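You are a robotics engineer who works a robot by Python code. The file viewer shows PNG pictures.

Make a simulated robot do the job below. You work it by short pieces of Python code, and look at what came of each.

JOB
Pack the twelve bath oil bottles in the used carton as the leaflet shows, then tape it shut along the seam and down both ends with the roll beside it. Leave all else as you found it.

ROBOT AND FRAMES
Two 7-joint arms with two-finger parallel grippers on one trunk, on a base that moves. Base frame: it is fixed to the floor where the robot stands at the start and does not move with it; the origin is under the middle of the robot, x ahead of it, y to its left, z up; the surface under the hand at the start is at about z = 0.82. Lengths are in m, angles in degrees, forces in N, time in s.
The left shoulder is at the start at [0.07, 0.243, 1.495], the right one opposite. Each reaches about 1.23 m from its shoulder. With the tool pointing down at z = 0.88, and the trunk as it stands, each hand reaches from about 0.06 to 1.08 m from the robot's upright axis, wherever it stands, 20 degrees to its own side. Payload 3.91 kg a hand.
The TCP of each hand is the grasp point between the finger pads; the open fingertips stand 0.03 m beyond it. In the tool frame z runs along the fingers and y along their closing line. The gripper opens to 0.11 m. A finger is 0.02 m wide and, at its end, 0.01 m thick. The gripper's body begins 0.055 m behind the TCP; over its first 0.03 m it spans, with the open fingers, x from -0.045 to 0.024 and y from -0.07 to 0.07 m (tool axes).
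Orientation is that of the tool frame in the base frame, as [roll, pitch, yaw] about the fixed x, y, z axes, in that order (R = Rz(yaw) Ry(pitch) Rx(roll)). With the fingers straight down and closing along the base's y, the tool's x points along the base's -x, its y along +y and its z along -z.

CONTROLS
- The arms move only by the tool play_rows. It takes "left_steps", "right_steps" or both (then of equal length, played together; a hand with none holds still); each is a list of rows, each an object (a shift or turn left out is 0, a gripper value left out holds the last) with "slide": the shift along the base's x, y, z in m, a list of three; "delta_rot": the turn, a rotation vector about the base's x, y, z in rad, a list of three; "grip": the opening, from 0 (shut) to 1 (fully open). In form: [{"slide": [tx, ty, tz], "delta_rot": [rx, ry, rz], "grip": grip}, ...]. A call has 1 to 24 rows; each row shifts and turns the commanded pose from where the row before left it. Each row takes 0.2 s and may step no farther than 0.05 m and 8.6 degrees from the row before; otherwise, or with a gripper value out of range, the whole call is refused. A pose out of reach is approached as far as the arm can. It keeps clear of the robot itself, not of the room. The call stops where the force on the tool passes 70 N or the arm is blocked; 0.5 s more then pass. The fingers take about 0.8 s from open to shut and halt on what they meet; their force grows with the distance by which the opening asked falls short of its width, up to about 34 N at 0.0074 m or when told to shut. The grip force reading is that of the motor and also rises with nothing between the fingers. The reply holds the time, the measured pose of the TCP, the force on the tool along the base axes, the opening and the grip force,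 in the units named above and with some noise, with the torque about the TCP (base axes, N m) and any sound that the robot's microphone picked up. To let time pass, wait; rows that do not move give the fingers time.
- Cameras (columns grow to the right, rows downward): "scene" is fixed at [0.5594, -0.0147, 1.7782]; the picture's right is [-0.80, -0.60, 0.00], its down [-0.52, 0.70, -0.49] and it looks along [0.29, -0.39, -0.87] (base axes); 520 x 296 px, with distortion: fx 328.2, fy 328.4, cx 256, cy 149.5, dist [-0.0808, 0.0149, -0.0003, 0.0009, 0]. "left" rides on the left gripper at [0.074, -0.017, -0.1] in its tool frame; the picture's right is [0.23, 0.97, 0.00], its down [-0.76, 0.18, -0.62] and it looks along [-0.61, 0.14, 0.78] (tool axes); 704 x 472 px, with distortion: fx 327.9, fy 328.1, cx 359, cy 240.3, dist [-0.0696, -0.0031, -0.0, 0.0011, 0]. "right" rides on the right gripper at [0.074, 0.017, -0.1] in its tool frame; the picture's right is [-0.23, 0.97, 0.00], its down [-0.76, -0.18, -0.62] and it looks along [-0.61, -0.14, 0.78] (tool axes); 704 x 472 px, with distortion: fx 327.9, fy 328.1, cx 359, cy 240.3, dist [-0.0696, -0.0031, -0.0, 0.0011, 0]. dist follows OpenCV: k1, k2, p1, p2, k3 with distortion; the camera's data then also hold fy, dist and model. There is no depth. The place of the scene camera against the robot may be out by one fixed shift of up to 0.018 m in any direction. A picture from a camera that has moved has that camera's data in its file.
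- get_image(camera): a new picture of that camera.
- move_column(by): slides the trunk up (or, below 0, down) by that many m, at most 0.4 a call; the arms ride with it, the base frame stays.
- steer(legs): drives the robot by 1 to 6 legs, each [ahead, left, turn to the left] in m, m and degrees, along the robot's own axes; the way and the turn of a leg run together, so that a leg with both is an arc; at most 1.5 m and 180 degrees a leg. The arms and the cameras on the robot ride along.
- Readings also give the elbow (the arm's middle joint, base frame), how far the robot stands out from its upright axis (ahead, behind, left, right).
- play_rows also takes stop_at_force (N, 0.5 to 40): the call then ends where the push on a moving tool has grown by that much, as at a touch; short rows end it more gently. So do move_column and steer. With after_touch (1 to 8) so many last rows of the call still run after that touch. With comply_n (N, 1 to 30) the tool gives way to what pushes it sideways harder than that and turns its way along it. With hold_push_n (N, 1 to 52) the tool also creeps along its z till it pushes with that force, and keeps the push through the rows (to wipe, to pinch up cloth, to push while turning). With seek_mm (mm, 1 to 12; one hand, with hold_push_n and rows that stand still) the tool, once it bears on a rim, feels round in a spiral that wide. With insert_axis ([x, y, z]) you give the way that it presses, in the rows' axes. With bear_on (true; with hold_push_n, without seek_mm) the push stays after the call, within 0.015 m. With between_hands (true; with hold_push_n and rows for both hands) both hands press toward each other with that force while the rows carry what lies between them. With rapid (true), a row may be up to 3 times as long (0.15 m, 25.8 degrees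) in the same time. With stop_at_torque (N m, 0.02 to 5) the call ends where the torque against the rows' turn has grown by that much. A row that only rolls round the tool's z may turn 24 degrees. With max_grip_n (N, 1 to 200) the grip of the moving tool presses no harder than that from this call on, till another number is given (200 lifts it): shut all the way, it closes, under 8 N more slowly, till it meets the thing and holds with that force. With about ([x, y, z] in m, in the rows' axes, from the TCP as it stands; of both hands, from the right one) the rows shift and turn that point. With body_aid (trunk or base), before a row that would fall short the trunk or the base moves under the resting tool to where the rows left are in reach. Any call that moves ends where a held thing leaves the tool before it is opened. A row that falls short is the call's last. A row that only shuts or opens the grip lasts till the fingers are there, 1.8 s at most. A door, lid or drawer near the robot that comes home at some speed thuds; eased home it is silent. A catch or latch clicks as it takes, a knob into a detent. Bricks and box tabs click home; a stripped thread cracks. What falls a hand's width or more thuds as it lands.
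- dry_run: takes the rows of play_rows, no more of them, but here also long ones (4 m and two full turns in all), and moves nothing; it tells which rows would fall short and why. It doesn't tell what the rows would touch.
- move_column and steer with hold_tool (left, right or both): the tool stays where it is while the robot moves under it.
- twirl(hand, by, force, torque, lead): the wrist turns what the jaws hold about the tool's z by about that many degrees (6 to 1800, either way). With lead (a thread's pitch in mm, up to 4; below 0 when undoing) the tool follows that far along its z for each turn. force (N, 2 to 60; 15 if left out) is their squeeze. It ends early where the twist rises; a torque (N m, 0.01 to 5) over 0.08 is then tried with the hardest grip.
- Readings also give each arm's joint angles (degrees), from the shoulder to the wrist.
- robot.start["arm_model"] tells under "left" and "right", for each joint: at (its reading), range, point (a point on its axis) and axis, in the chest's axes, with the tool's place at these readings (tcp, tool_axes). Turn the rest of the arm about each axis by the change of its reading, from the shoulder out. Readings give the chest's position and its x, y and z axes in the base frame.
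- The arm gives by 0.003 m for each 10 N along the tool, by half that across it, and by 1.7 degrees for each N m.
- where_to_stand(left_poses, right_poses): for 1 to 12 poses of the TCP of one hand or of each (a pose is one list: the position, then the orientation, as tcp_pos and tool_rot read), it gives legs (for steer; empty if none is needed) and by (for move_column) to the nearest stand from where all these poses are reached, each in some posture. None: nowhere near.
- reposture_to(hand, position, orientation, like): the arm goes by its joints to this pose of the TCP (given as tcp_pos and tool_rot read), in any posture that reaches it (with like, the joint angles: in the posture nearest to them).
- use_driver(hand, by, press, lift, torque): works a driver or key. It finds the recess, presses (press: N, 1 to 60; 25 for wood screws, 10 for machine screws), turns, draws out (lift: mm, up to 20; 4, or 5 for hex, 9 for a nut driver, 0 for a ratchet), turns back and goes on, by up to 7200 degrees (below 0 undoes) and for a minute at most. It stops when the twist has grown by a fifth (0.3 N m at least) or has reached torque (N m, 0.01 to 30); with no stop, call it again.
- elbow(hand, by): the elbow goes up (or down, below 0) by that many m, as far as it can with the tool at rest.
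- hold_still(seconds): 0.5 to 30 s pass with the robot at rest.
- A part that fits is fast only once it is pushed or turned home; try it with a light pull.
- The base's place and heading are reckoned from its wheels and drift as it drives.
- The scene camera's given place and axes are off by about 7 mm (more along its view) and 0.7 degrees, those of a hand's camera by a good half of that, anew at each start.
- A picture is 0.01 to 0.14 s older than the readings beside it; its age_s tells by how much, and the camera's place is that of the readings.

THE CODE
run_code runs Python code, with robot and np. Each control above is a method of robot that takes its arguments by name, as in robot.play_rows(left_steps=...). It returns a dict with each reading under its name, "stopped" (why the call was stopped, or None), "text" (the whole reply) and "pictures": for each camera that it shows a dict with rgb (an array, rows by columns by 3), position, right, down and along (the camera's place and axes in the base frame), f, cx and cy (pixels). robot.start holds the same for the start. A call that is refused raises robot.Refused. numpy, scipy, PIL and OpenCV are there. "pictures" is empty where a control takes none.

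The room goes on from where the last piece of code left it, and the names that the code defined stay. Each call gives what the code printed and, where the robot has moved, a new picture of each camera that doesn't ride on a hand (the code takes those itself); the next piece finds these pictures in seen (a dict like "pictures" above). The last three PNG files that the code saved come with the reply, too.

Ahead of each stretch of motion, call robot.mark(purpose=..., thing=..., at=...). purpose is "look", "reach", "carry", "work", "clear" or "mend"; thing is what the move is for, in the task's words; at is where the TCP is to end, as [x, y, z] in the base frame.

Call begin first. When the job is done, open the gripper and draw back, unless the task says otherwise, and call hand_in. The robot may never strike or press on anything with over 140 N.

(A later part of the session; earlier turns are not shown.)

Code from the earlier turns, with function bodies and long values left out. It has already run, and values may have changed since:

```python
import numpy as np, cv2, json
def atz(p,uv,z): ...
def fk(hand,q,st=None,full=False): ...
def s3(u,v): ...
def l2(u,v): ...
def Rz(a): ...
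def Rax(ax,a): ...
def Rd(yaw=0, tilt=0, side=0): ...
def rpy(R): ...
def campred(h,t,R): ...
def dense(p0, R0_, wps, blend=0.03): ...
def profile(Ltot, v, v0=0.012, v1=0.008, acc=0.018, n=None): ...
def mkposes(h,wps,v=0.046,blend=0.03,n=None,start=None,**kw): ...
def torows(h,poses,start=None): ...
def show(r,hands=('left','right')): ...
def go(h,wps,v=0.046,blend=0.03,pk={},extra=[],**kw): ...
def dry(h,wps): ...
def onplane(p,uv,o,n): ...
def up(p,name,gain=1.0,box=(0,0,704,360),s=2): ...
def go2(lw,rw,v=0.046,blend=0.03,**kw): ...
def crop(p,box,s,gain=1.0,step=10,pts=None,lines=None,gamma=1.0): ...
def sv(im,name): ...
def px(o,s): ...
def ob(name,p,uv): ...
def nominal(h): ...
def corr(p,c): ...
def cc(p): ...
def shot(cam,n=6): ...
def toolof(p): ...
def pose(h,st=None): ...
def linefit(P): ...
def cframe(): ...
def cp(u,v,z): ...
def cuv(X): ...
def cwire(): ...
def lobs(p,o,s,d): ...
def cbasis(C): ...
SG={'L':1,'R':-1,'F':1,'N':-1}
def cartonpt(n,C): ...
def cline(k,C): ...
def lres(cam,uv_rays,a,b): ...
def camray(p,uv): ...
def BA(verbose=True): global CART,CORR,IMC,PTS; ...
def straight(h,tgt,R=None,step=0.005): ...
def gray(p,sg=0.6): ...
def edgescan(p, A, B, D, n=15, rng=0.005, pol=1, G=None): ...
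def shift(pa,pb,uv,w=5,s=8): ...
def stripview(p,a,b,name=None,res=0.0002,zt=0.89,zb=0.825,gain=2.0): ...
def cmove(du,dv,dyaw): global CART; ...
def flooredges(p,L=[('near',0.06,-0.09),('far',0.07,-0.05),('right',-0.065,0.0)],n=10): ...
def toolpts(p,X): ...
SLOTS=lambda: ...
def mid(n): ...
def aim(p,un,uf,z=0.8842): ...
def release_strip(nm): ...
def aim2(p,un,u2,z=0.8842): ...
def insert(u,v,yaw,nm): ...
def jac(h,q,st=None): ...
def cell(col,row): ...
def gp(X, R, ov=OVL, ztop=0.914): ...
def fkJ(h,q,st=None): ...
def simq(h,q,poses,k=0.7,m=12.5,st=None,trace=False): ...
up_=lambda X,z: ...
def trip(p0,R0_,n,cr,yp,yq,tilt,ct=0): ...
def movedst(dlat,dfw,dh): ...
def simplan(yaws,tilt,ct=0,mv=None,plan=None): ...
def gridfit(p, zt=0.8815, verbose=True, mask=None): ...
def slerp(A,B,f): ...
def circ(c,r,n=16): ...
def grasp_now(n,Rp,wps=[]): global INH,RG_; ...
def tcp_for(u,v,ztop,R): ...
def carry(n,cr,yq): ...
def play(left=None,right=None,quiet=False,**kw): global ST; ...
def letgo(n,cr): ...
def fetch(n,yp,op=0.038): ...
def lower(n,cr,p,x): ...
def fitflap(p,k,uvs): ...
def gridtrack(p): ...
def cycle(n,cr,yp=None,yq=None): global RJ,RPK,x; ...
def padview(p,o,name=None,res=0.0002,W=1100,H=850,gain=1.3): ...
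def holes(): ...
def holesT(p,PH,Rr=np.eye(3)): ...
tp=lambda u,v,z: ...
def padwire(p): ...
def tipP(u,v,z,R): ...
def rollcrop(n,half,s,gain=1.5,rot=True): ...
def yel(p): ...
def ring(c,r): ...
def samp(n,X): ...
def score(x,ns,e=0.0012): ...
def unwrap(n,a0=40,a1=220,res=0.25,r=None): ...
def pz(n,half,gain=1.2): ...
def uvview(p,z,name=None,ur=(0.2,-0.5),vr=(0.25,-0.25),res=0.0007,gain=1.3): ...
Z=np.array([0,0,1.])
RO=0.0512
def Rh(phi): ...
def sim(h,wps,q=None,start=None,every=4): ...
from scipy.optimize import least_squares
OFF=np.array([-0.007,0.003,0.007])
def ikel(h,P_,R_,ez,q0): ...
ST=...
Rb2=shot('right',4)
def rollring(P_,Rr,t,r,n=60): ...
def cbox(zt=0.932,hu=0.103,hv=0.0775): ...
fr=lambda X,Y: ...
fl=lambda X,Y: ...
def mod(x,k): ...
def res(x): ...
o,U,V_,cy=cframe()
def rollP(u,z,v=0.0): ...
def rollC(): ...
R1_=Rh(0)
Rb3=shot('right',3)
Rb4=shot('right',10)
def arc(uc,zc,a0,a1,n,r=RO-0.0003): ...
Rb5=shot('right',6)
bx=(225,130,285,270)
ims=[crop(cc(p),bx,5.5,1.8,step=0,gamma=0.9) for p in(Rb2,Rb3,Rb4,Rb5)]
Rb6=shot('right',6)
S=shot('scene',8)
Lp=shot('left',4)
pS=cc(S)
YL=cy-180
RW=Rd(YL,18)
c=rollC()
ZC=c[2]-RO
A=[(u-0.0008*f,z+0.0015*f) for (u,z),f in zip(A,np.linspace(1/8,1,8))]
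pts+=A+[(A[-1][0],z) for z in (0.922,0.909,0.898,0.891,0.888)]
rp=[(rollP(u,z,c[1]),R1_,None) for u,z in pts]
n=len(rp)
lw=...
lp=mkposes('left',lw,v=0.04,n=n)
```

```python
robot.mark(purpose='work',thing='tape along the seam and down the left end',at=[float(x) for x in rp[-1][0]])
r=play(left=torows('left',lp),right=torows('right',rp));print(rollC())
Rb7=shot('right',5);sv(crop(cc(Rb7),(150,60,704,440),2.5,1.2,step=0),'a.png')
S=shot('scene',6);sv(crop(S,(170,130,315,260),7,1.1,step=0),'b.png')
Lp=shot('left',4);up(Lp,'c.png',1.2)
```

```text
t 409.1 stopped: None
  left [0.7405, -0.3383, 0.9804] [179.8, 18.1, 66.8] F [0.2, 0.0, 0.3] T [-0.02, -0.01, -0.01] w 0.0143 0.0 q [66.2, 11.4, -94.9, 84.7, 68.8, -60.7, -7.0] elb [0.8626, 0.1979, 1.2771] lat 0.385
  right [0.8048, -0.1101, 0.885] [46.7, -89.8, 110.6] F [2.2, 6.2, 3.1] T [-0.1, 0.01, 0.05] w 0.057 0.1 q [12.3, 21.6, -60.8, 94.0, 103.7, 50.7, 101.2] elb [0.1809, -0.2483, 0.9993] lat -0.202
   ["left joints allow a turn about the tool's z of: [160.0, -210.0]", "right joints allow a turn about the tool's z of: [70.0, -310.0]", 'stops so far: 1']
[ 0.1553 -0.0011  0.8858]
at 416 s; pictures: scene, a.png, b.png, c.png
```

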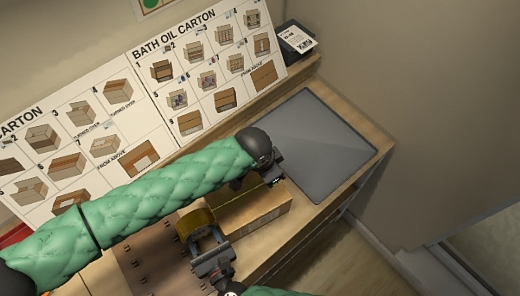

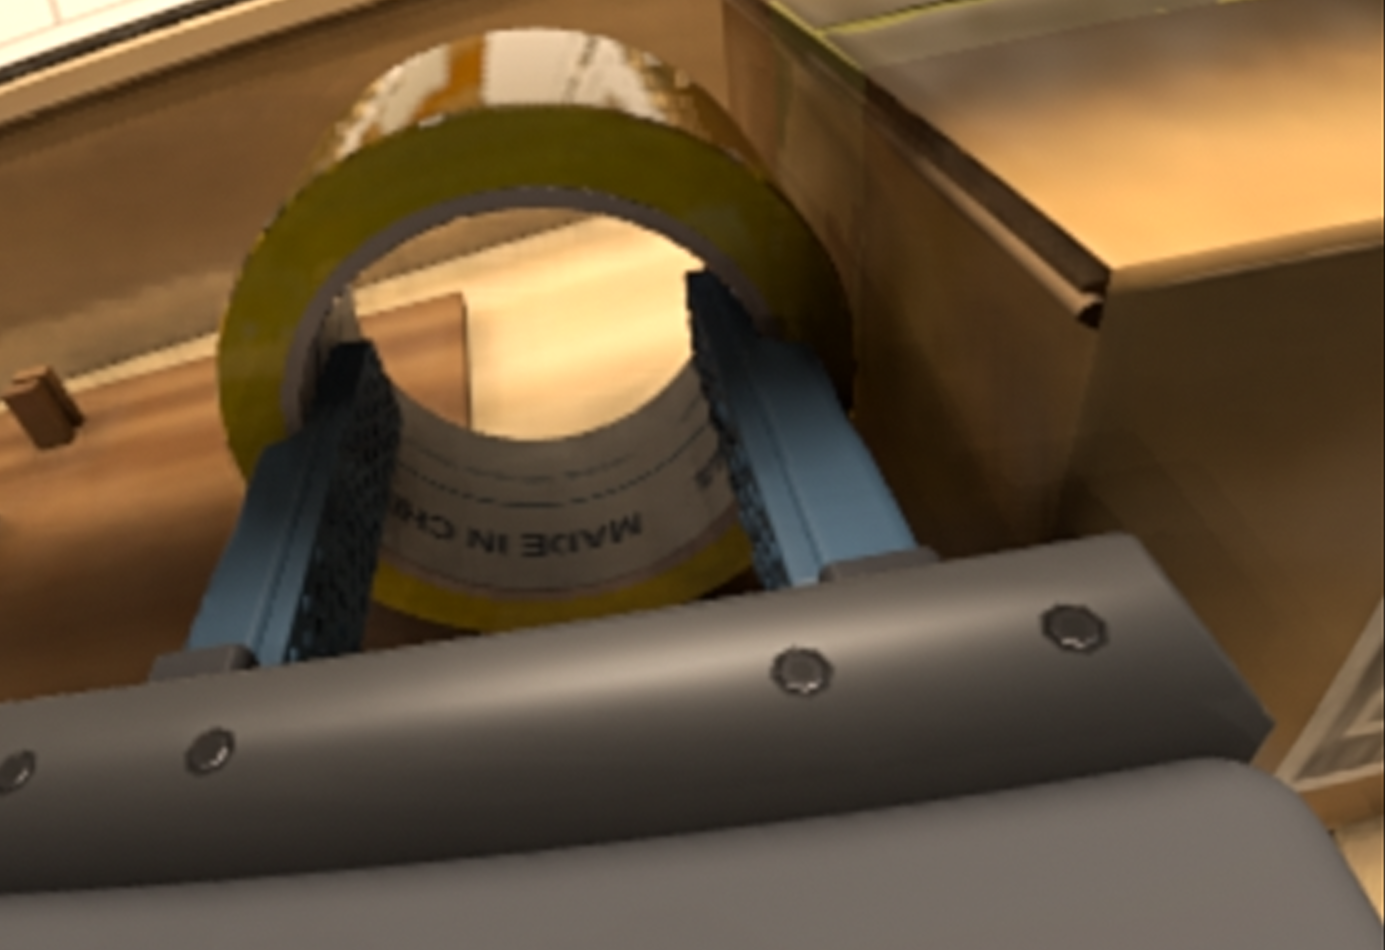

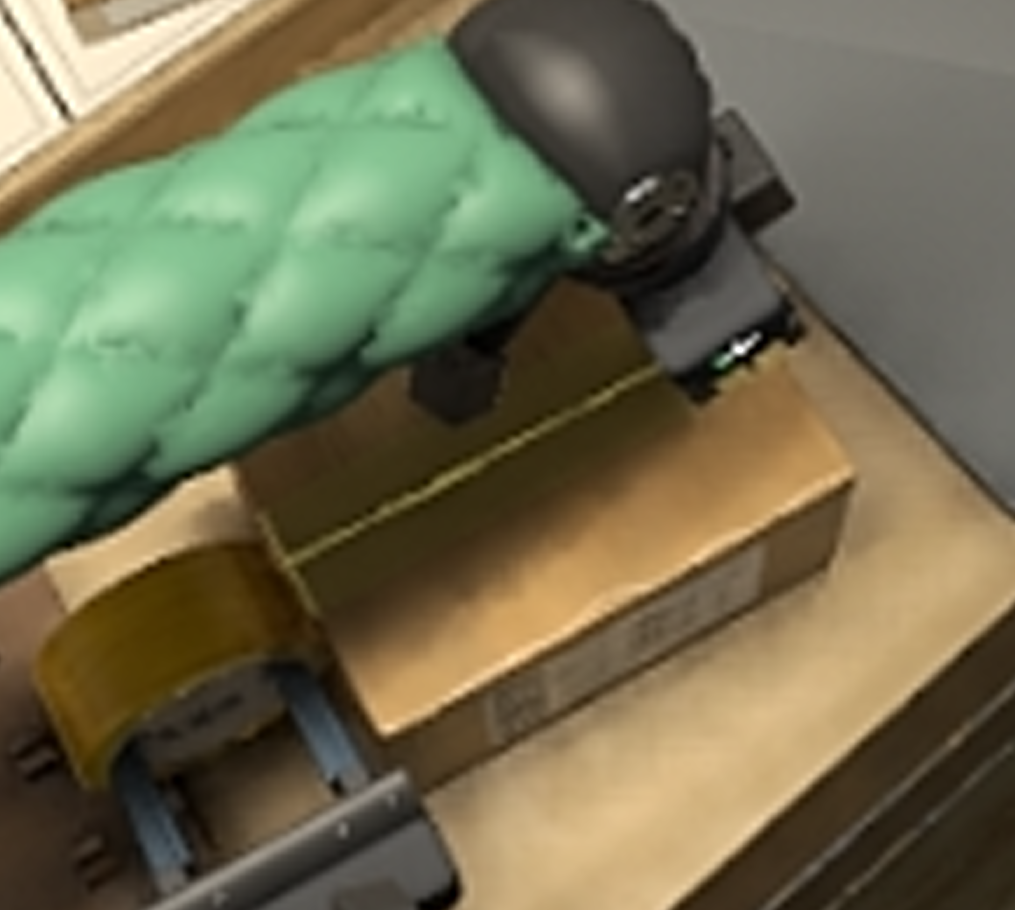

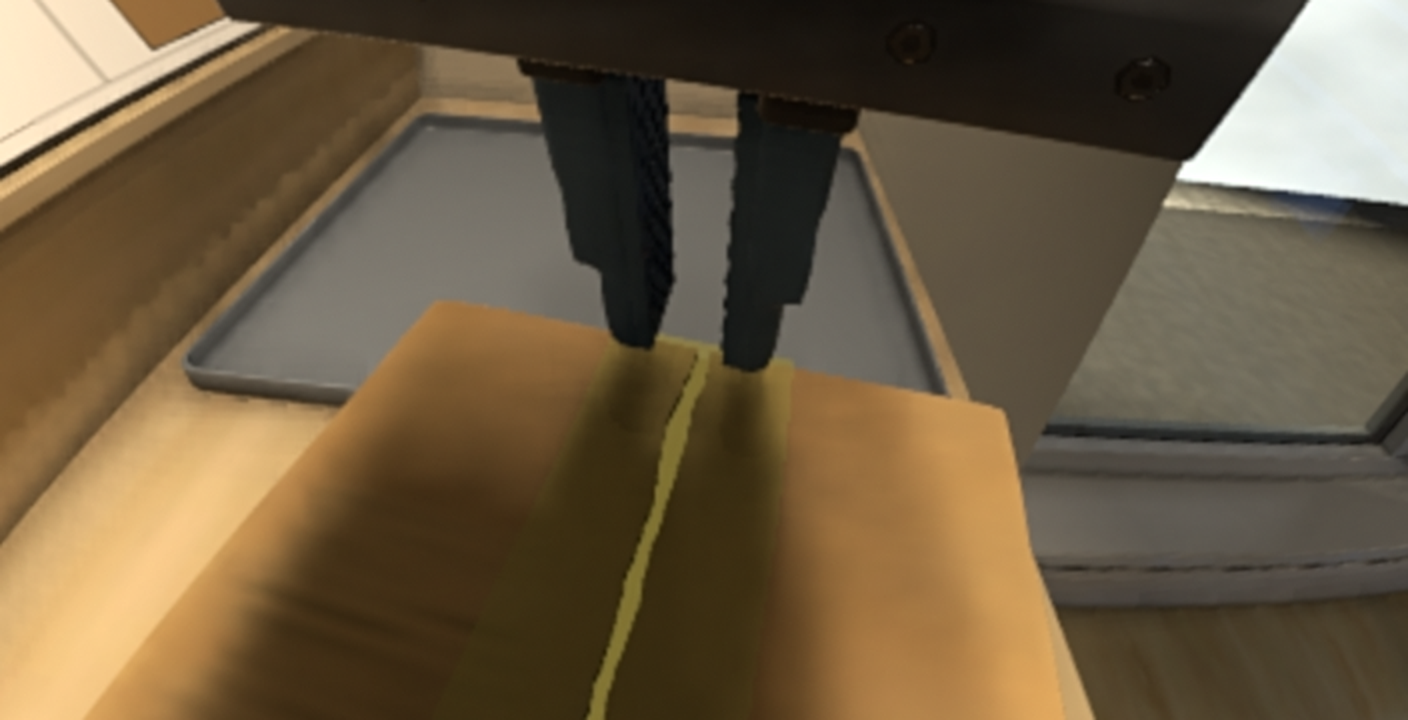

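```python
robot.mark(purpose='work',thing='tape along the seam',at=[float(x) for x in tipP(0.09,0,0.936,RW)])
r=go('left',[(tipP(-0.089,0,0.9375,RW),RW)],v=0.008)
rows=[{},{}]+[{'slide':list(map(float,s*U))} for s in [0.006,0.010]+[0.0125]*12+[0.009,0.005]]
r=play(left=rows,hold_push_n=8);show(r,['right'])
pL,RL=pose('left');print(cuv(pL+0.03*RL[:,2]),rollC())
Lp=shot('left',4);up(Lp,'c.png',1.5,box=(0,0,704,472))
Rb8=shot('right',5);sv(crop(cc(Rb8),(150,0,704,400),2.5,1.3,step=0),'a.png')
```

```text
t 417.6 stopped: None
  left [0.7384, -0.3375, 0.9651] [179.9, 18.1, 66.8] F [-0.5, 0.8, 0.5] T [0.0, -0.01, 0.0] w 0.0143 0.1 q [65.3, 11.3, -95.2, 83.9, 68.2, -60.0, -7.3] elb [0.859, 0.2009, 1.2691] lat 0.387
   ["left joints allow a turn about the tool's z of: [160.0, -210.0]", 'stops so far: 1']
t 421.9 stopped: None
  left [0.8059, -0.1815, 0.9629] [-180.0, 19.9, 67.1] F [-7.9, -17.7, 28.2] T [-0.63, 0.25, 0.0] w 0.0143 0.1 q [63.0, 28.8, -93.5, 97.2, 67.8, -57.7, -12.1] elb [0.8966, 0.3586, 1.2754] lat 0.550
   ["left joints allow a turn about the tool's z of: [160.0, -230.0]", 'stops so far: 1']
t 421.9 stopped: None
  right [0.8051, -0.105, 0.8853] [-109.3, -89.6, -92.3] F [6.2, 18.1, -3.0] T [0.19, 0.02, 0.47] w 0.057 0.1 q [12.4, 21.5, -61.1, 93.7, 103.8, 49.8, 101.9] elb [0.1861, -0.2465, 0.9973] lat -0.199
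   ["left joints allow a turn about the tool's z of: [160.0, -230.0]", 'stops so far: 1']
[0.0788 0.0003 0.9341] [ 0.1604 -0.0031  0.8863]
at 426 s; pictures: scene, c.png, a.png
```

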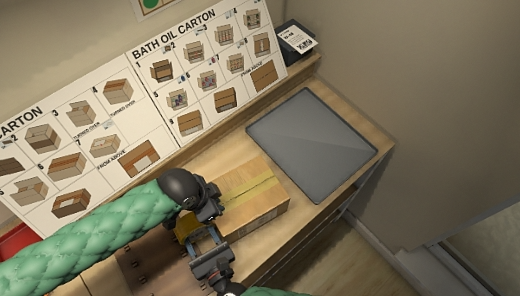

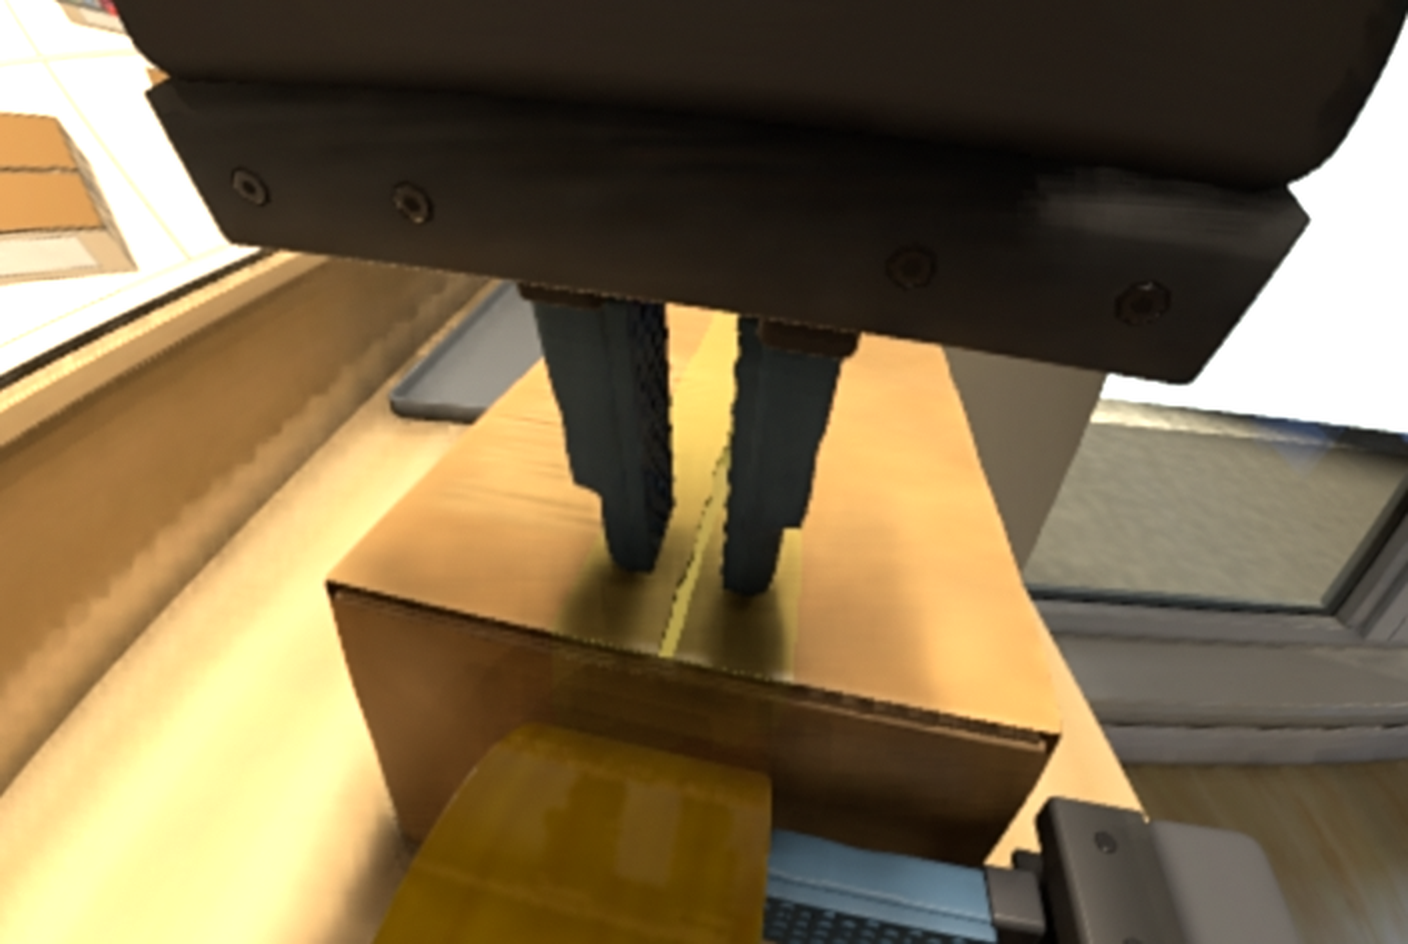

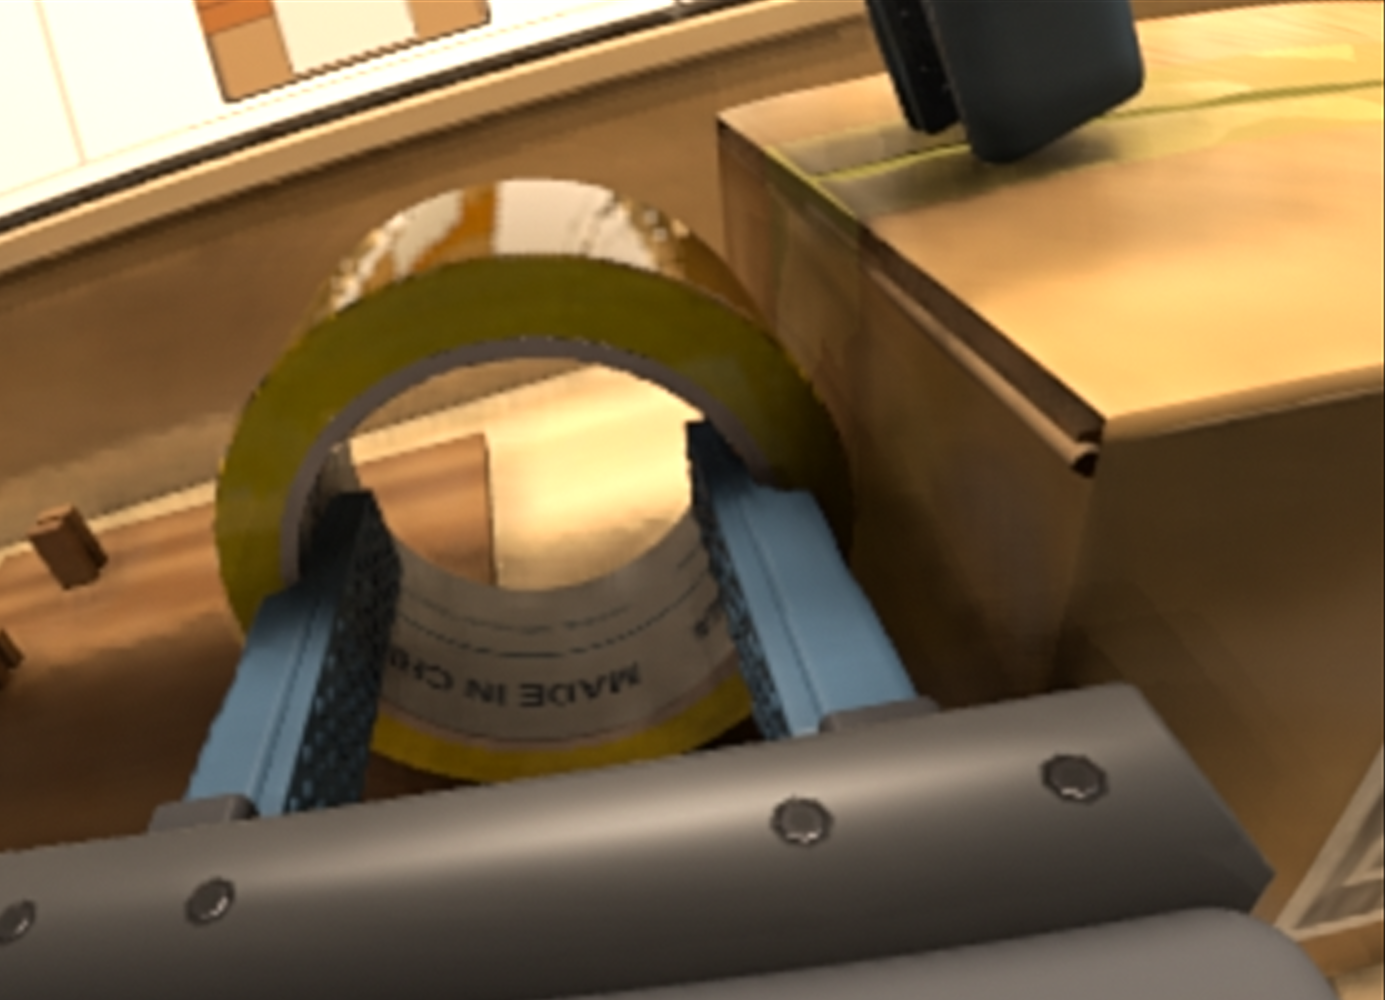

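```python
robot.mark(purpose='work',thing='carton (steady it for tearing the tape)',at=[float(x) for x in tipP(-0.005,0,0.936,RW)])
sl=lambda du=0,dv=0,dz=0,**k: dict(slide=[float(x) for x in du*U+dv*V_+[0,0,dz]],**k)
lr=[sl(-0.003,0,0.004),sl(-0.005,0,0.007),sl(-0.018,0,0.004),sl(-0.028,0,0),sl(-0.024,0,-0.002),sl(-0.010,0,-0.004)]
rr=[sl(0.002),sl(0.003),sl(0.001)]
r=play(left=lr,right=rr)
pL,RL=pose('left');print(cuv(pL+0.03*RL[:,2]),rollC())
```

```text
t 428.5 stopped: None
  left [0.7737, -0.257, 0.963] [-179.9, 17.6, 67.3] F [2.3, 7.0, 10.6] T [0.21, -0.07, -0.02] w 0.0144 0.1 q [63.8, 20.1, -93.7, 91.3, 67.0, -60.9, -8.7] elb [0.8841, 0.28, 1.2661] lat 0.470
  right [0.8054, -0.1066, 0.8846] [48.4, -89.9, 108.8] F [0.1, 0.1, -0.2] T [-0.01, -0.02, 0.0] w 0.057 0.1 q [12.2, 21.2, -60.7, 93.5, 103.4, 50.7, 101.4] elb [0.1841, -0.2412, 0.999] lat -0.194
   ["left joints allow a turn about the tool's z of: [170.0, -220.0]", "right joints allow a turn about the tool's z of: [70.0, -310.0]", 'stops so far: 1']
[-0.0011  0.0004  0.9349] [ 0.1582 -0.0014  0.8848]
at 429 s; pictures: scene
```

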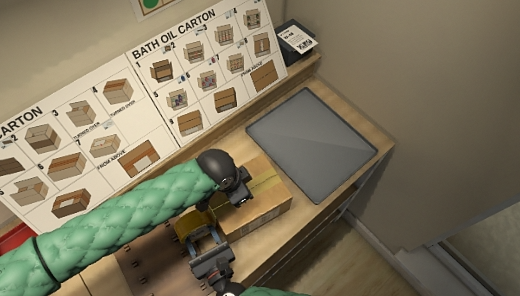

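```python
c=rollC()
def rollpose(u,v,z,R): return (cp(u,v,z)-0.027*R[:,2],R,None)
ps=[]
for th,du in zip((3,10,18,26,34,42,50,57,60),(0.003,0.006,0.008,0.009,0.010,0.010,0.010,0.010,0.010)):
    ps.append(rollpose(c[0]+du,c[1],c[2]+0.003*th/60,Rax(U,th)@R1_))
print(robot.dry_run(right_steps=torows('right',ps))['text'])
q,e=simq('right',ST['right_joint angles'],ps,1,12.5);print(q.round(),e.round(2))
pe=fkJ('right',q)[3];pl_=fkJ('left',ST['left_joint angles'])[3]
print('right wrist',cuv(pe[5]).round(3),'right elbow',cuv(pe[3]).round(3),'left wrist',cuv(pl_[5]).round(3),'left elbow',cuv(pl_[3]).round(3))
print('right cam',cuv(ps[-1][0]+ps[-1][1]@[0.074,0.017,-0.1]).round(3),'left cam',cuv(pL+RL@[0.074,-0.017,-0.1]).round(3))
```

```text
right hand would fall short: row 8, 9 (row 8: the arm would meet the robot's body; short by 0.003 m and 5.0 degrees; another posture of the arm reaches the last pose; with body_aid the robot looks for a place from which the rows are in reach)
[  7.   3. -33. 103. 174.  81.  26.] [ 0.24 -0.09  0.97]
right wrist [ 0.167 -0.118  1.081] right elbow [-0.051 -0.554  0.966] left wrist [ 0.07  -0.007  1.151] left elbow [ 0.547 -0.108  1.264]
right cam [ 0.151 -0.001  1.035] left cam [ 0.109 -0.017  1.037]
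at 432 s; pictures: scene
```

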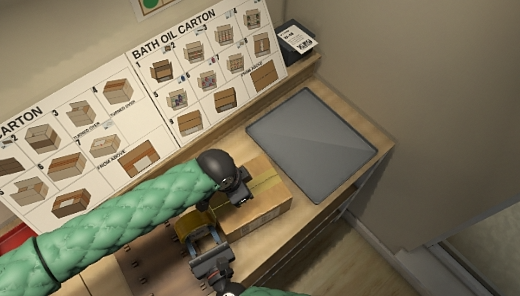

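```python
ps=[]
for th,du in zip((2,9,17,25,33,41,48),(0.003,0.006,0.008,0.009,0.010,0.010,0.010)):
    ps.append(rollpose(c[0]+du,c[1],c[2]+0.003*th/60,Rax(U,th)@R1_))
pL,RL=pose('left');loc=np.array([0.008,0,0.03]);piv=pL+RL@loc
lp=[]
for t in (3,7,11,13,14,14,14):
    Rn=Rax(RL[:,1],t)@RL
    if abs(Rn[2,2])<abs(RL[2,2]): Rn=Rax(RL[:,1],-t)@RL
    lp.append((piv-Rn@loc+0.002*U*t/14,Rn,None))
print(rpy(lp[-1][1]))
robot.mark(purpose='work',thing='tape (tear it off)',at=[float(x) for x in ps[-1][0]])
r=play(left=torows('left',lp),right=torows('right',ps));print(rollC())
Rb9=shot('right',5);sv(crop(cc(Rb9),(150,0,704,400),2.5,1.3,step=0),'a.png')
Lp=shot('left',4);up(Lp,'c.png',1.5,box=(0,0,704,472))
S=shot('scene',6);sv(crop(S,(150,130,315,270),7,1.1,step=0),'b.png')
```

```text
[-179.93      3.7163   67.3605]
t 437.4 stopped: None
  left [0.7704, -0.2627, 0.9628] [-179.9, 4.3, 67.3] F [-0.5, -1.6, 8.6] T [0.02, -0.01, -0.01] w 0.0137 0.1 q [67.1, 14.9, -97.1, 87.6, 67.9, -72.4, -5.8] elb [0.8769, 0.2255, 1.287] lat 0.415
  right [0.8189, -0.1011, 0.9054] [-180.0, -42.1, -23.0] F [-0.7, -0.2, -1.1] T [-0.03, -0.02, -0.01] w 0.057 0.0 q [-1.0, -3.6, -25.8, 104.5, 163.1, 64.7, 18.8] elb [0.2055, -0.0044, 0.9595] lat 0.042
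   ["left joints allow a turn about the tool's z of: [170.0, -190.0]", "right joints allow a turn about the tool's z of: [0.0, -190.0]", 'stops so far: 1']
[ 0.1678 -0.0016  0.8867]
at 444 s; pictures: scene, a.png, c.png, b.png
```

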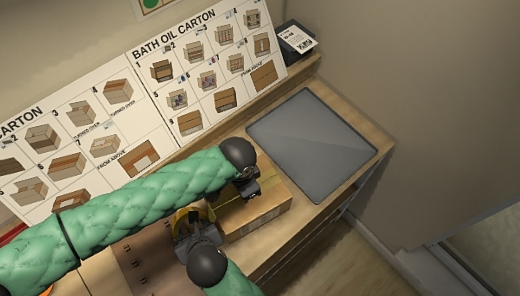

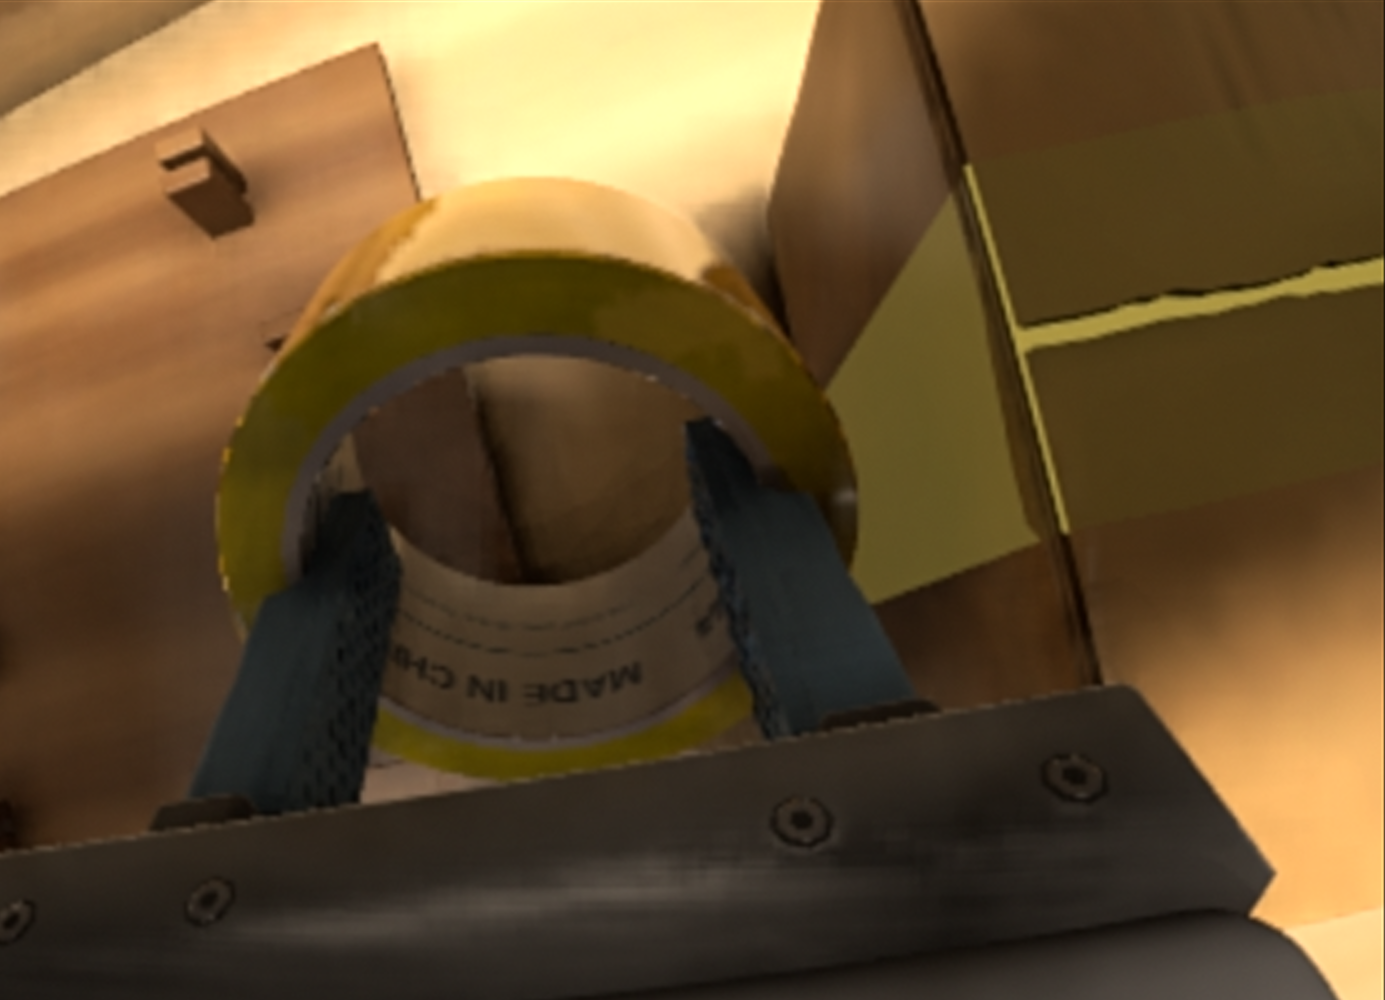

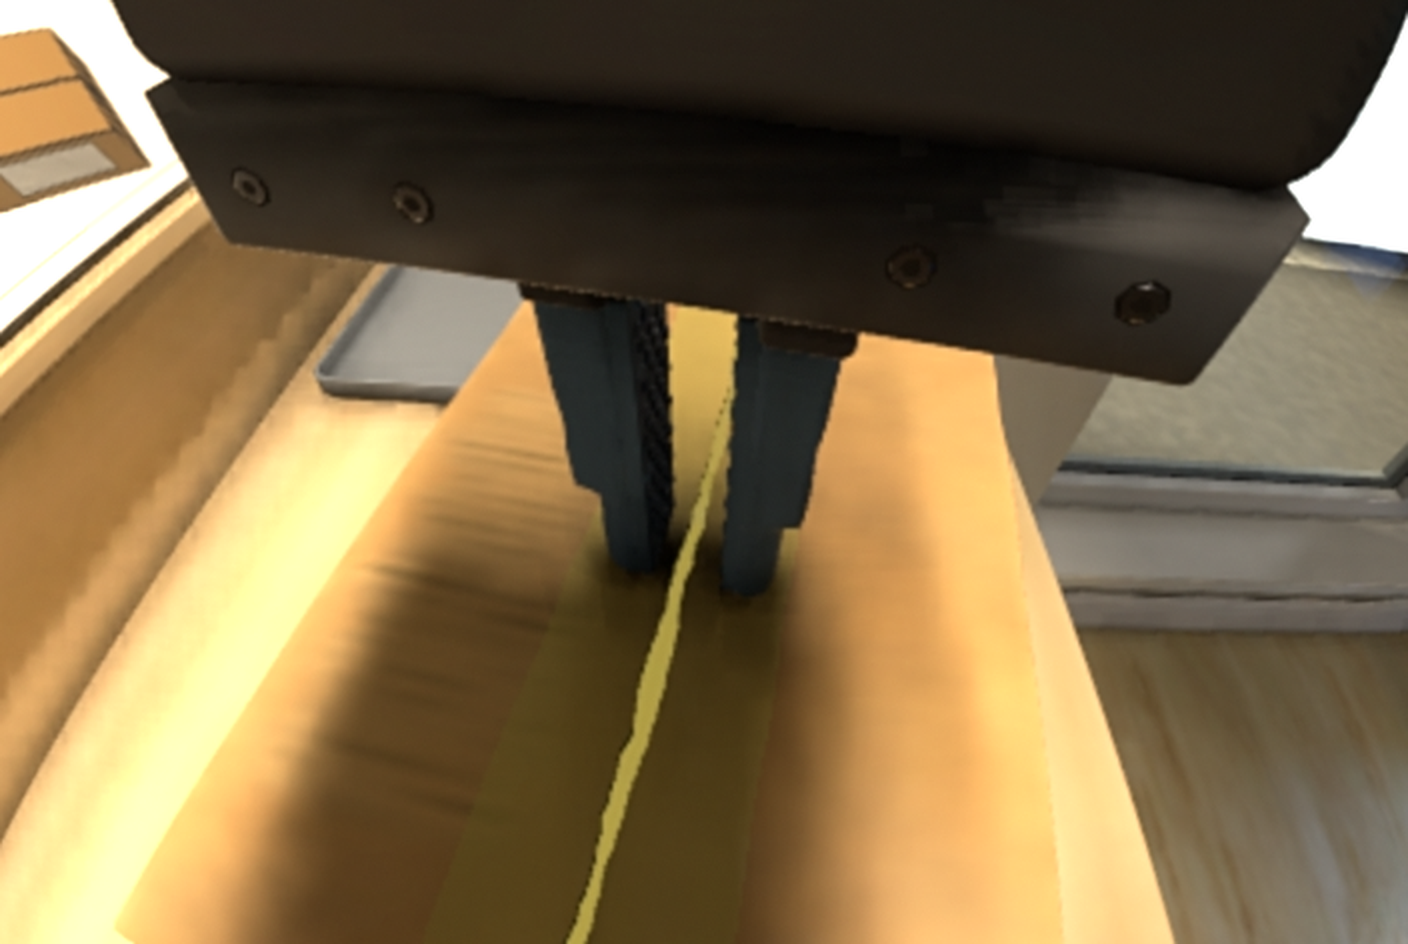

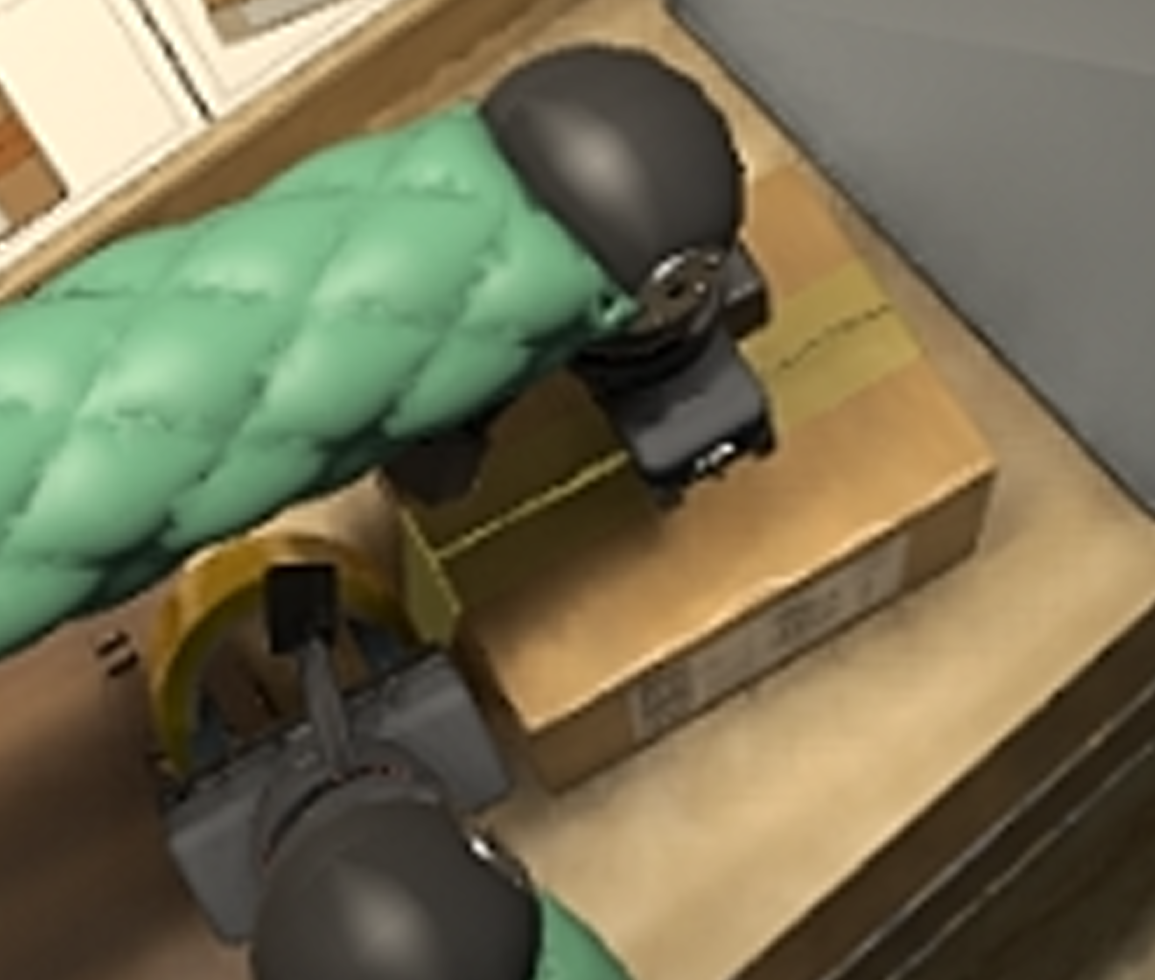

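```python
Rb9=shot('right',10);pr=cc(Rb9)
sv(crop(pr,(440,40,620,280),4.2,1.8,step=10,gamma=0.85),'a.png')
f9=lambda X,Y:(150+X/2.5,Y/2.5)
print('top edge',cuv(atz(pr,[f9(968,165),f9(1022,340),f9(1067,532),f9(1100,685),f9(915,0)],0.933)).round(4))
ue=0.104
print('fold',cuv(onplane(pr,[f9(950,195),f9(1040,540)],cp(ue,0,0),U)).round(4))
P_,Rr=pose('right');print(cuv(P_),Rr.round(2))
S=shot('scene',10);sv(crop(S,(185,190,235,240),18,1.6,step=0),'b.png')
```

```text
top edge [[ 0.1015  0.0214  0.933 ]
 [ 0.1006 -0.002   0.933 ]
 [ 0.1006 -0.026   0.933 ]
 [ 0.1006 -0.0444  0.933 ]
 [ 0.1021  0.0455  0.933 ]]
fold [[ 0.104   0.0186  0.9316]
 [ 0.104  -0.0263  0.9331]]
[ 0.168  -0.0196  0.9068] [[ 0.68 -0.39  0.62]
 [-0.29 -0.92 -0.26]
 [ 0.67  0.   -0.74]]
at 453 s; pictures: a.png, b.png
```

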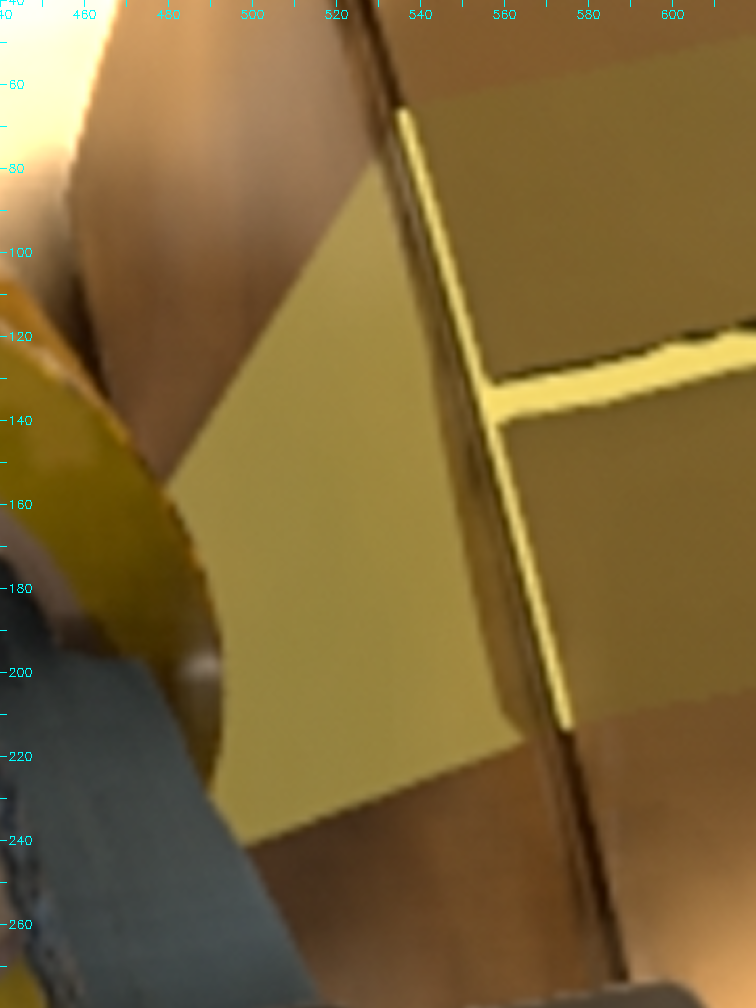

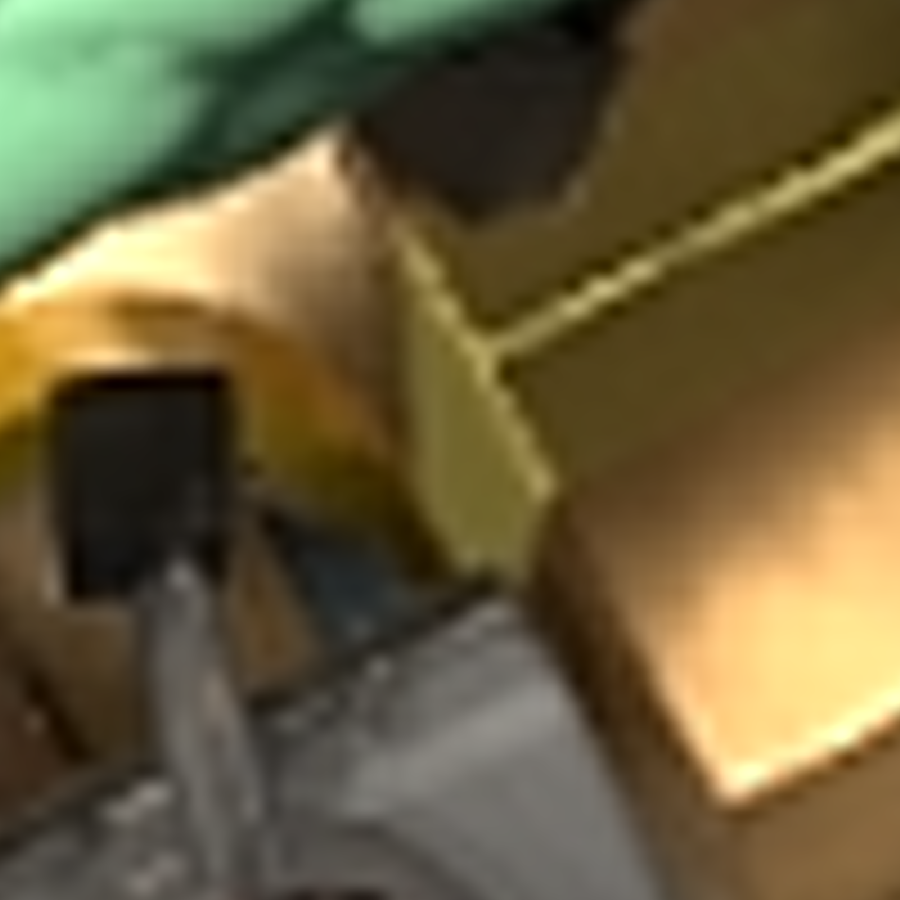

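```python
ANC=cp(0.103,-0.002,0.928)
def twistpose(al,L,th,spin=0,be=0):
    s=np.cos(np.radians(al))*U-np.sin(np.radians(al))*Z; n0=np.sin(np.radians(al))*U+np.cos(np.radians(al))*Z
    Q=Rax(Z,be)@Rax(s,th); R=Q@R1_@Rax([0,0,1],spin); C=ANC+L*(Rax(Z,be)@s)+RO*(Q@n0)
    return C-0.027*R[:,2],R,C
def spaninfo(P_,R):
    C=P_+0.027*R[:,2];a=R[:,2];d=ANC-C;dp=d-(d@a)*a;D=np.linalg.norm(dp)
    T=C+RO*(Rax(a,-np.degrees(np.arccos(min(1,RO/D))))@(dp/D))
    T2=C+RO*(Rax(a,np.degrees(np.arccos(min(1,RO/D))))@(dp/D))
    if (T-ANC)@np.cross(a,T-C)>0: pass
    T=T if np.cross(T-C,T-ANC)@a*SG>0 else T2
    s=T-ANC;L=np.linalg.norm(s);s/=L
    v=V_-(V_@s)*s;w=a-(a@s)*s
    return L,np.degrees(np.arctan2(np.cross(v,w)@s,v@w)),np.degrees(np.arcsin(a@s)),np.degrees(np.arcsin(V_@s)),cuv(T)
P0,R0_,C0=twistpose(30,0.07,0);T0=C0-RO*(np.sin(np.radians(30))*U+np.cos(np.radians(30))*Z)
SG=np.sign(np.cross(T0-C0,T0-ANC)@R0_[:,2])
print(spaninfo(P0,R0_));print(spaninfo(*pose('right')))
AX=np.array(ST['robot x, y, heading'][:2])
def swivels(P_,R,q0):
    out=[]
    for ey in np.linspace(-0.35,0.15,11):
        def f(q):
            p,Rq,J,pts=fkJ('right',q)
            return np.r_[(P_+OFF-p)*10,cv2.Rodrigues(R@Rq.T)[0].ravel(),(cuv(pts[3])[0]-ey)*3,(q-q0)*1e-4]
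        s=least_squares(f,q0);e=fkJ('right',s.x)[3][3]
        out.append((s.x,e,np.linalg.norm(e[:2]-AX),s.cost))
    return out
q0=np.array(ST['right_joint angles'])
for al,th in((20,70),(20,90),(30,90),(40,90),(30,110)):
    P_,R,C=twistpose(al,0.075,th);print('slope',al,'twist',th,'centre',cuv(C).round(3),'wrist',cuv(P_-0.19*R[:,2]).round(2))
    for q,e,d,cst in swivels(P_,R,q0)[::2]: print('    ',q.round(),cuv(e).round(2),'%.2f'%d,'%.4f'%cst)
```

```text
(np.float64(0.07000000000000003), np.float64(0.0), np.float64(1.9815910371287598e-14), np.float64(1.9815910371287598e-14), array([ 0.1636, -0.002 ,  0.893 ]))
(np.float64(0.05746835632532644), np.float64(15.716353099551272), np.float64(32.45318285141255), np.float64(-13.115882752504652), array([ 0.1201, -0.015 ,  0.8747]))
slope 20 twist 70 centre [0.179 0.046 0.919] wrist [ 0.25 -0.03  1.11]
     [ 60.  21. -94.  97. 214.  82.  90.] [-0.24 -0.23  1.24] 0.65 0.0710
     [ 60.  18. -94.  94. 215.  89.  90.] [-0.22 -0.22  1.23] 0.64 0.0071
     [ 36.  12. -63.  92. 190. 101.  67.] [-0.15 -0.33  1.08] 0.51 0.0000
     [ 22.   2. -44.  92. 169. 101.  49.] [-0.05 -0.42  1.01] 0.38 0.0000
     [ 14.  -8. -30.  92. 155.  97.  35.] [ 0.05 -0.48  0.99] 0.27 0.0000
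     [  9. -20. -19.  92. 142.  90.  24.] [ 0.15 -0.51  1.  ] 0.19 0.0000
slope 20 twist 90 centre [0.173 0.049 0.902] wrist [0.25 0.05 1.11]
     [ 62.  19. -94.  88. 235.  84.  86.] [-0.22 -0.21  1.25] 0.65 0.1018
     [ 62.  16. -93.  84. 235.  90.  86.] [-0.19 -0.2   1.25] 0.64 0.0192
     [ 48.  12. -73.  81. 217. 106.  74.] [-0.15 -0.26  1.14] 0.57 0.0001
     [ 31.   1. -46.  81. 186. 114.  53.] [-0.05 -0.35  1.04] 0.43 0.0000
     [ 22.  -9. -29.  81. 164. 112.  38.] [ 0.05 -0.41  1.02] 0.33 0.0000
     [ 18. -21. -15.  81. 145. 106.  25.] [ 0.15 -0.44  1.03] 0.26 0.0000
slope 30 twist 90 centre [0.168 0.049 0.891] wrist [0.28 0.05 1.08]
     [ 61.  16. -94.  86. 229.  90.  96.] [-0.2  -0.21  1.24] 0.64 0.1399
     [ 60.  13. -94.  82. 230.  96.  95.] [-0.17 -0.2   1.23] 0.63 0.0381
     [ 60.  10. -93.  77. 229. 102.  94.] [-0.14 -0.2   1.23] 0.61 0.0004
     [ 33.   1. -52.  77. 182. 116.  66.] [-0.05 -0.34  1.06] 0.45 0.0000
     [ 23.  -9. -33.  77. 157. 113.  49.] [ 0.05 -0.4   1.02] 0.34 0.0000
     [ 18. -21. -17.  77. 136. 106.  37.] [ 0.15 -0.44  1.03] 0.26 0.0000
slope 40 twist 90 centre [0.16  0.049 0.88 ] wrist [0.3  0.05 1.05]
     [ 59.  14. -94.  83. 224.  96. 105.] [-0.18 -0.21  1.22] 0.62 0.1820
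     [ 59.  11. -94.  79. 224. 102. 104.] [-0.15 -0.21  1.22] 0.61 0.0618
     [ 58.   8. -94.  74. 223. 108. 103.] [-0.12 -0.2   1.21] 0.60 0.0053
     [ 36.   1. -59.  72. 181. 119.  78.] [-0.05 -0.32  1.07] 0.46 0.0001
     [ 25.  -9. -37.  72. 150. 115.  60.] [ 0.05 -0.39  1.03] 0.35 0.0000
     [ 18. -21. -19.  72. 128. 106.  49.] [ 0.15 -0.44  1.03] 0.27 0.0000
slope 30 twist 110 centre [0.159 0.046 0.875] wrist [0.26 0.12 1.05]
     [ 62.  14. -93.  76. 247.  92.  94.] [-0.18 -0.2   1.24] 0.63 0.1853
     [ 61.  11. -93.  71. 247.  98.  93.] [-0.15 -0.19  1.24] 0.62 0.0652
     [ 61.   7. -93.  66. 247. 104.  91.] [-0.12 -0.19  1.23] 0.61 0.0070
     [ 42.   1. -58.  63. 206. 122.  74.] [-0.05 -0.28  1.11] 0.50 0.0001
     [ 31. -10. -32.  63. 169. 125.  54.] [ 0.05 -0.34  1.06] 0.39 0.0000
     [ 26. -22. -11.  63. 139. 119.  40.] [ 0.15 -0.38  1.07] 0.32 0.0000
at 455 s; pictures: none, as the robot has not moved
```

```python
def segd(p,a,b):
    t=np.clip((p-a)@(b-a)/((b-a)@(b-a)),0,1);return np.linalg.norm(p-(a+t*(b-a)))
w=[twistpose(28,0.066,48)[:2],twistpose(22,0.072,68)[:2],twistpose(20,0.075,90)[:2]]
ps=mkposes('right',w,v=0.046,blend=0.02)
tr=simq('right',ST['right_joint angles'],ps,1,12.5,trace=True)
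pl_=fkJ('left',ST['left_joint angles'])[3]
for (P_,R,_),(q,e) in zip(ps,tr):
    L,tw,s1,s2,T=spaninfo(P_,R);wr=P_-0.19*R[:,2];cam=P_+R@[0.074,0.017,-0.1];C=P_+0.027*R[:,2];a=R[:,2]
    umin=cuv(C)[0]-RO*np.sqrt(1-(a@U)**2)-0.024*abs(a@U)
    print('L %.3f tw %.0f sk %.0f %.0f'%(L,tw,s1,s2),q.round(),'elb-axis %.2f'%np.linalg.norm(e[:2]-AX),'wrist-lfore %.3f'%segd(wr,pl_[3]-OFF,pl_[5]-OFF),'cam',cuv(cam).round(2),'umin %.3f'%umin)
print(robot.dry_run(right_steps=torows('right',ps))['text'])
```

```text
L 0.056 tw 20 sk 30 -13 [ -2.  -6. -24. 105. 160.  65.  18.] elb-axis 0.19 wrist-lfore 0.183 cam [ 0.15 -0.03  1.03] umin 0.117
L 0.055 tw 30 sk 23 -13 [ -2. -10. -23. 103. 153.  65.  21.] elb-axis 0.16 wrist-lfore 0.176 cam [ 0.17 -0.02  1.04] umin 0.117
L 0.058 tw 43 sk 11 -8 [ -1. -13. -24. 101. 142.  66.  27.] elb-axis 0.14 wrist-lfore 0.165 cam [ 0.18 -0.02  1.06] umin 0.119
L 0.066 tw 49 sk 1 -1 [  2. -14. -25.  99. 135.  70.  33.] elb-axis 0.15 wrist-lfore 0.153 cam [ 0.19 -0.    1.07] umin 0.121
L 0.068 tw 56 sk 1 -0 [  5. -14. -25.  97. 139.  79.  32.] elb-axis 0.17 wrist-lfore 0.130 cam [0.19 0.02 1.07] umin 0.121
L 0.071 tw 64 sk 0 -0 [  8. -15. -24.  94. 143.  87.  30.] elb-axis 0.20 wrist-lfore 0.111 cam [0.19 0.04 1.07] umin 0.121
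L 0.072 tw 72 sk 0 -0 [ 12. -15. -24.  91. 146.  95.  30.] elb-axis 0.23 wrist-lfore 0.103 cam [0.19 0.07 1.06] umin 0.120
L 0.073 tw 79 sk 0 -1 [ 15. -15. -23.  87. 149. 101.  30.] elb-axis 0.25 wrist-lfore 0.110 cam [0.18 0.09 1.05] umin 0.119
L 0.074 tw 85 sk 0 -0 [ 18. -15. -23.  84. 152. 106.  31.] elb-axis 0.27 wrist-lfore 0.120 cam [0.18 0.1  1.04] umin 0.118
L 0.075 tw 89 sk 0 -0 [ 19. -15. -22.  82. 153. 109.  30.] elb-axis 0.28 wrist-lfore 0.129 cam [0.18 0.11 1.04] umin 0.117
L 0.075 tw 90 sk 0 -0 [ 19. -16. -21.  81. 153. 109.  30.] elb-axis 0.29 wrist-lfore 0.133 cam [0.18 0.11 1.04] umin 0.117
right hand would fall short: row 4, 9, 10 (row 4: the arm would meet the robot's body; short by 0.017 m and 6.0 degrees; the last pose is in reach with the trunk moved by -0.3 m; with body_aid the robot looks for a place from which the rows are in reach)
at 457 s; pictures: scene
```

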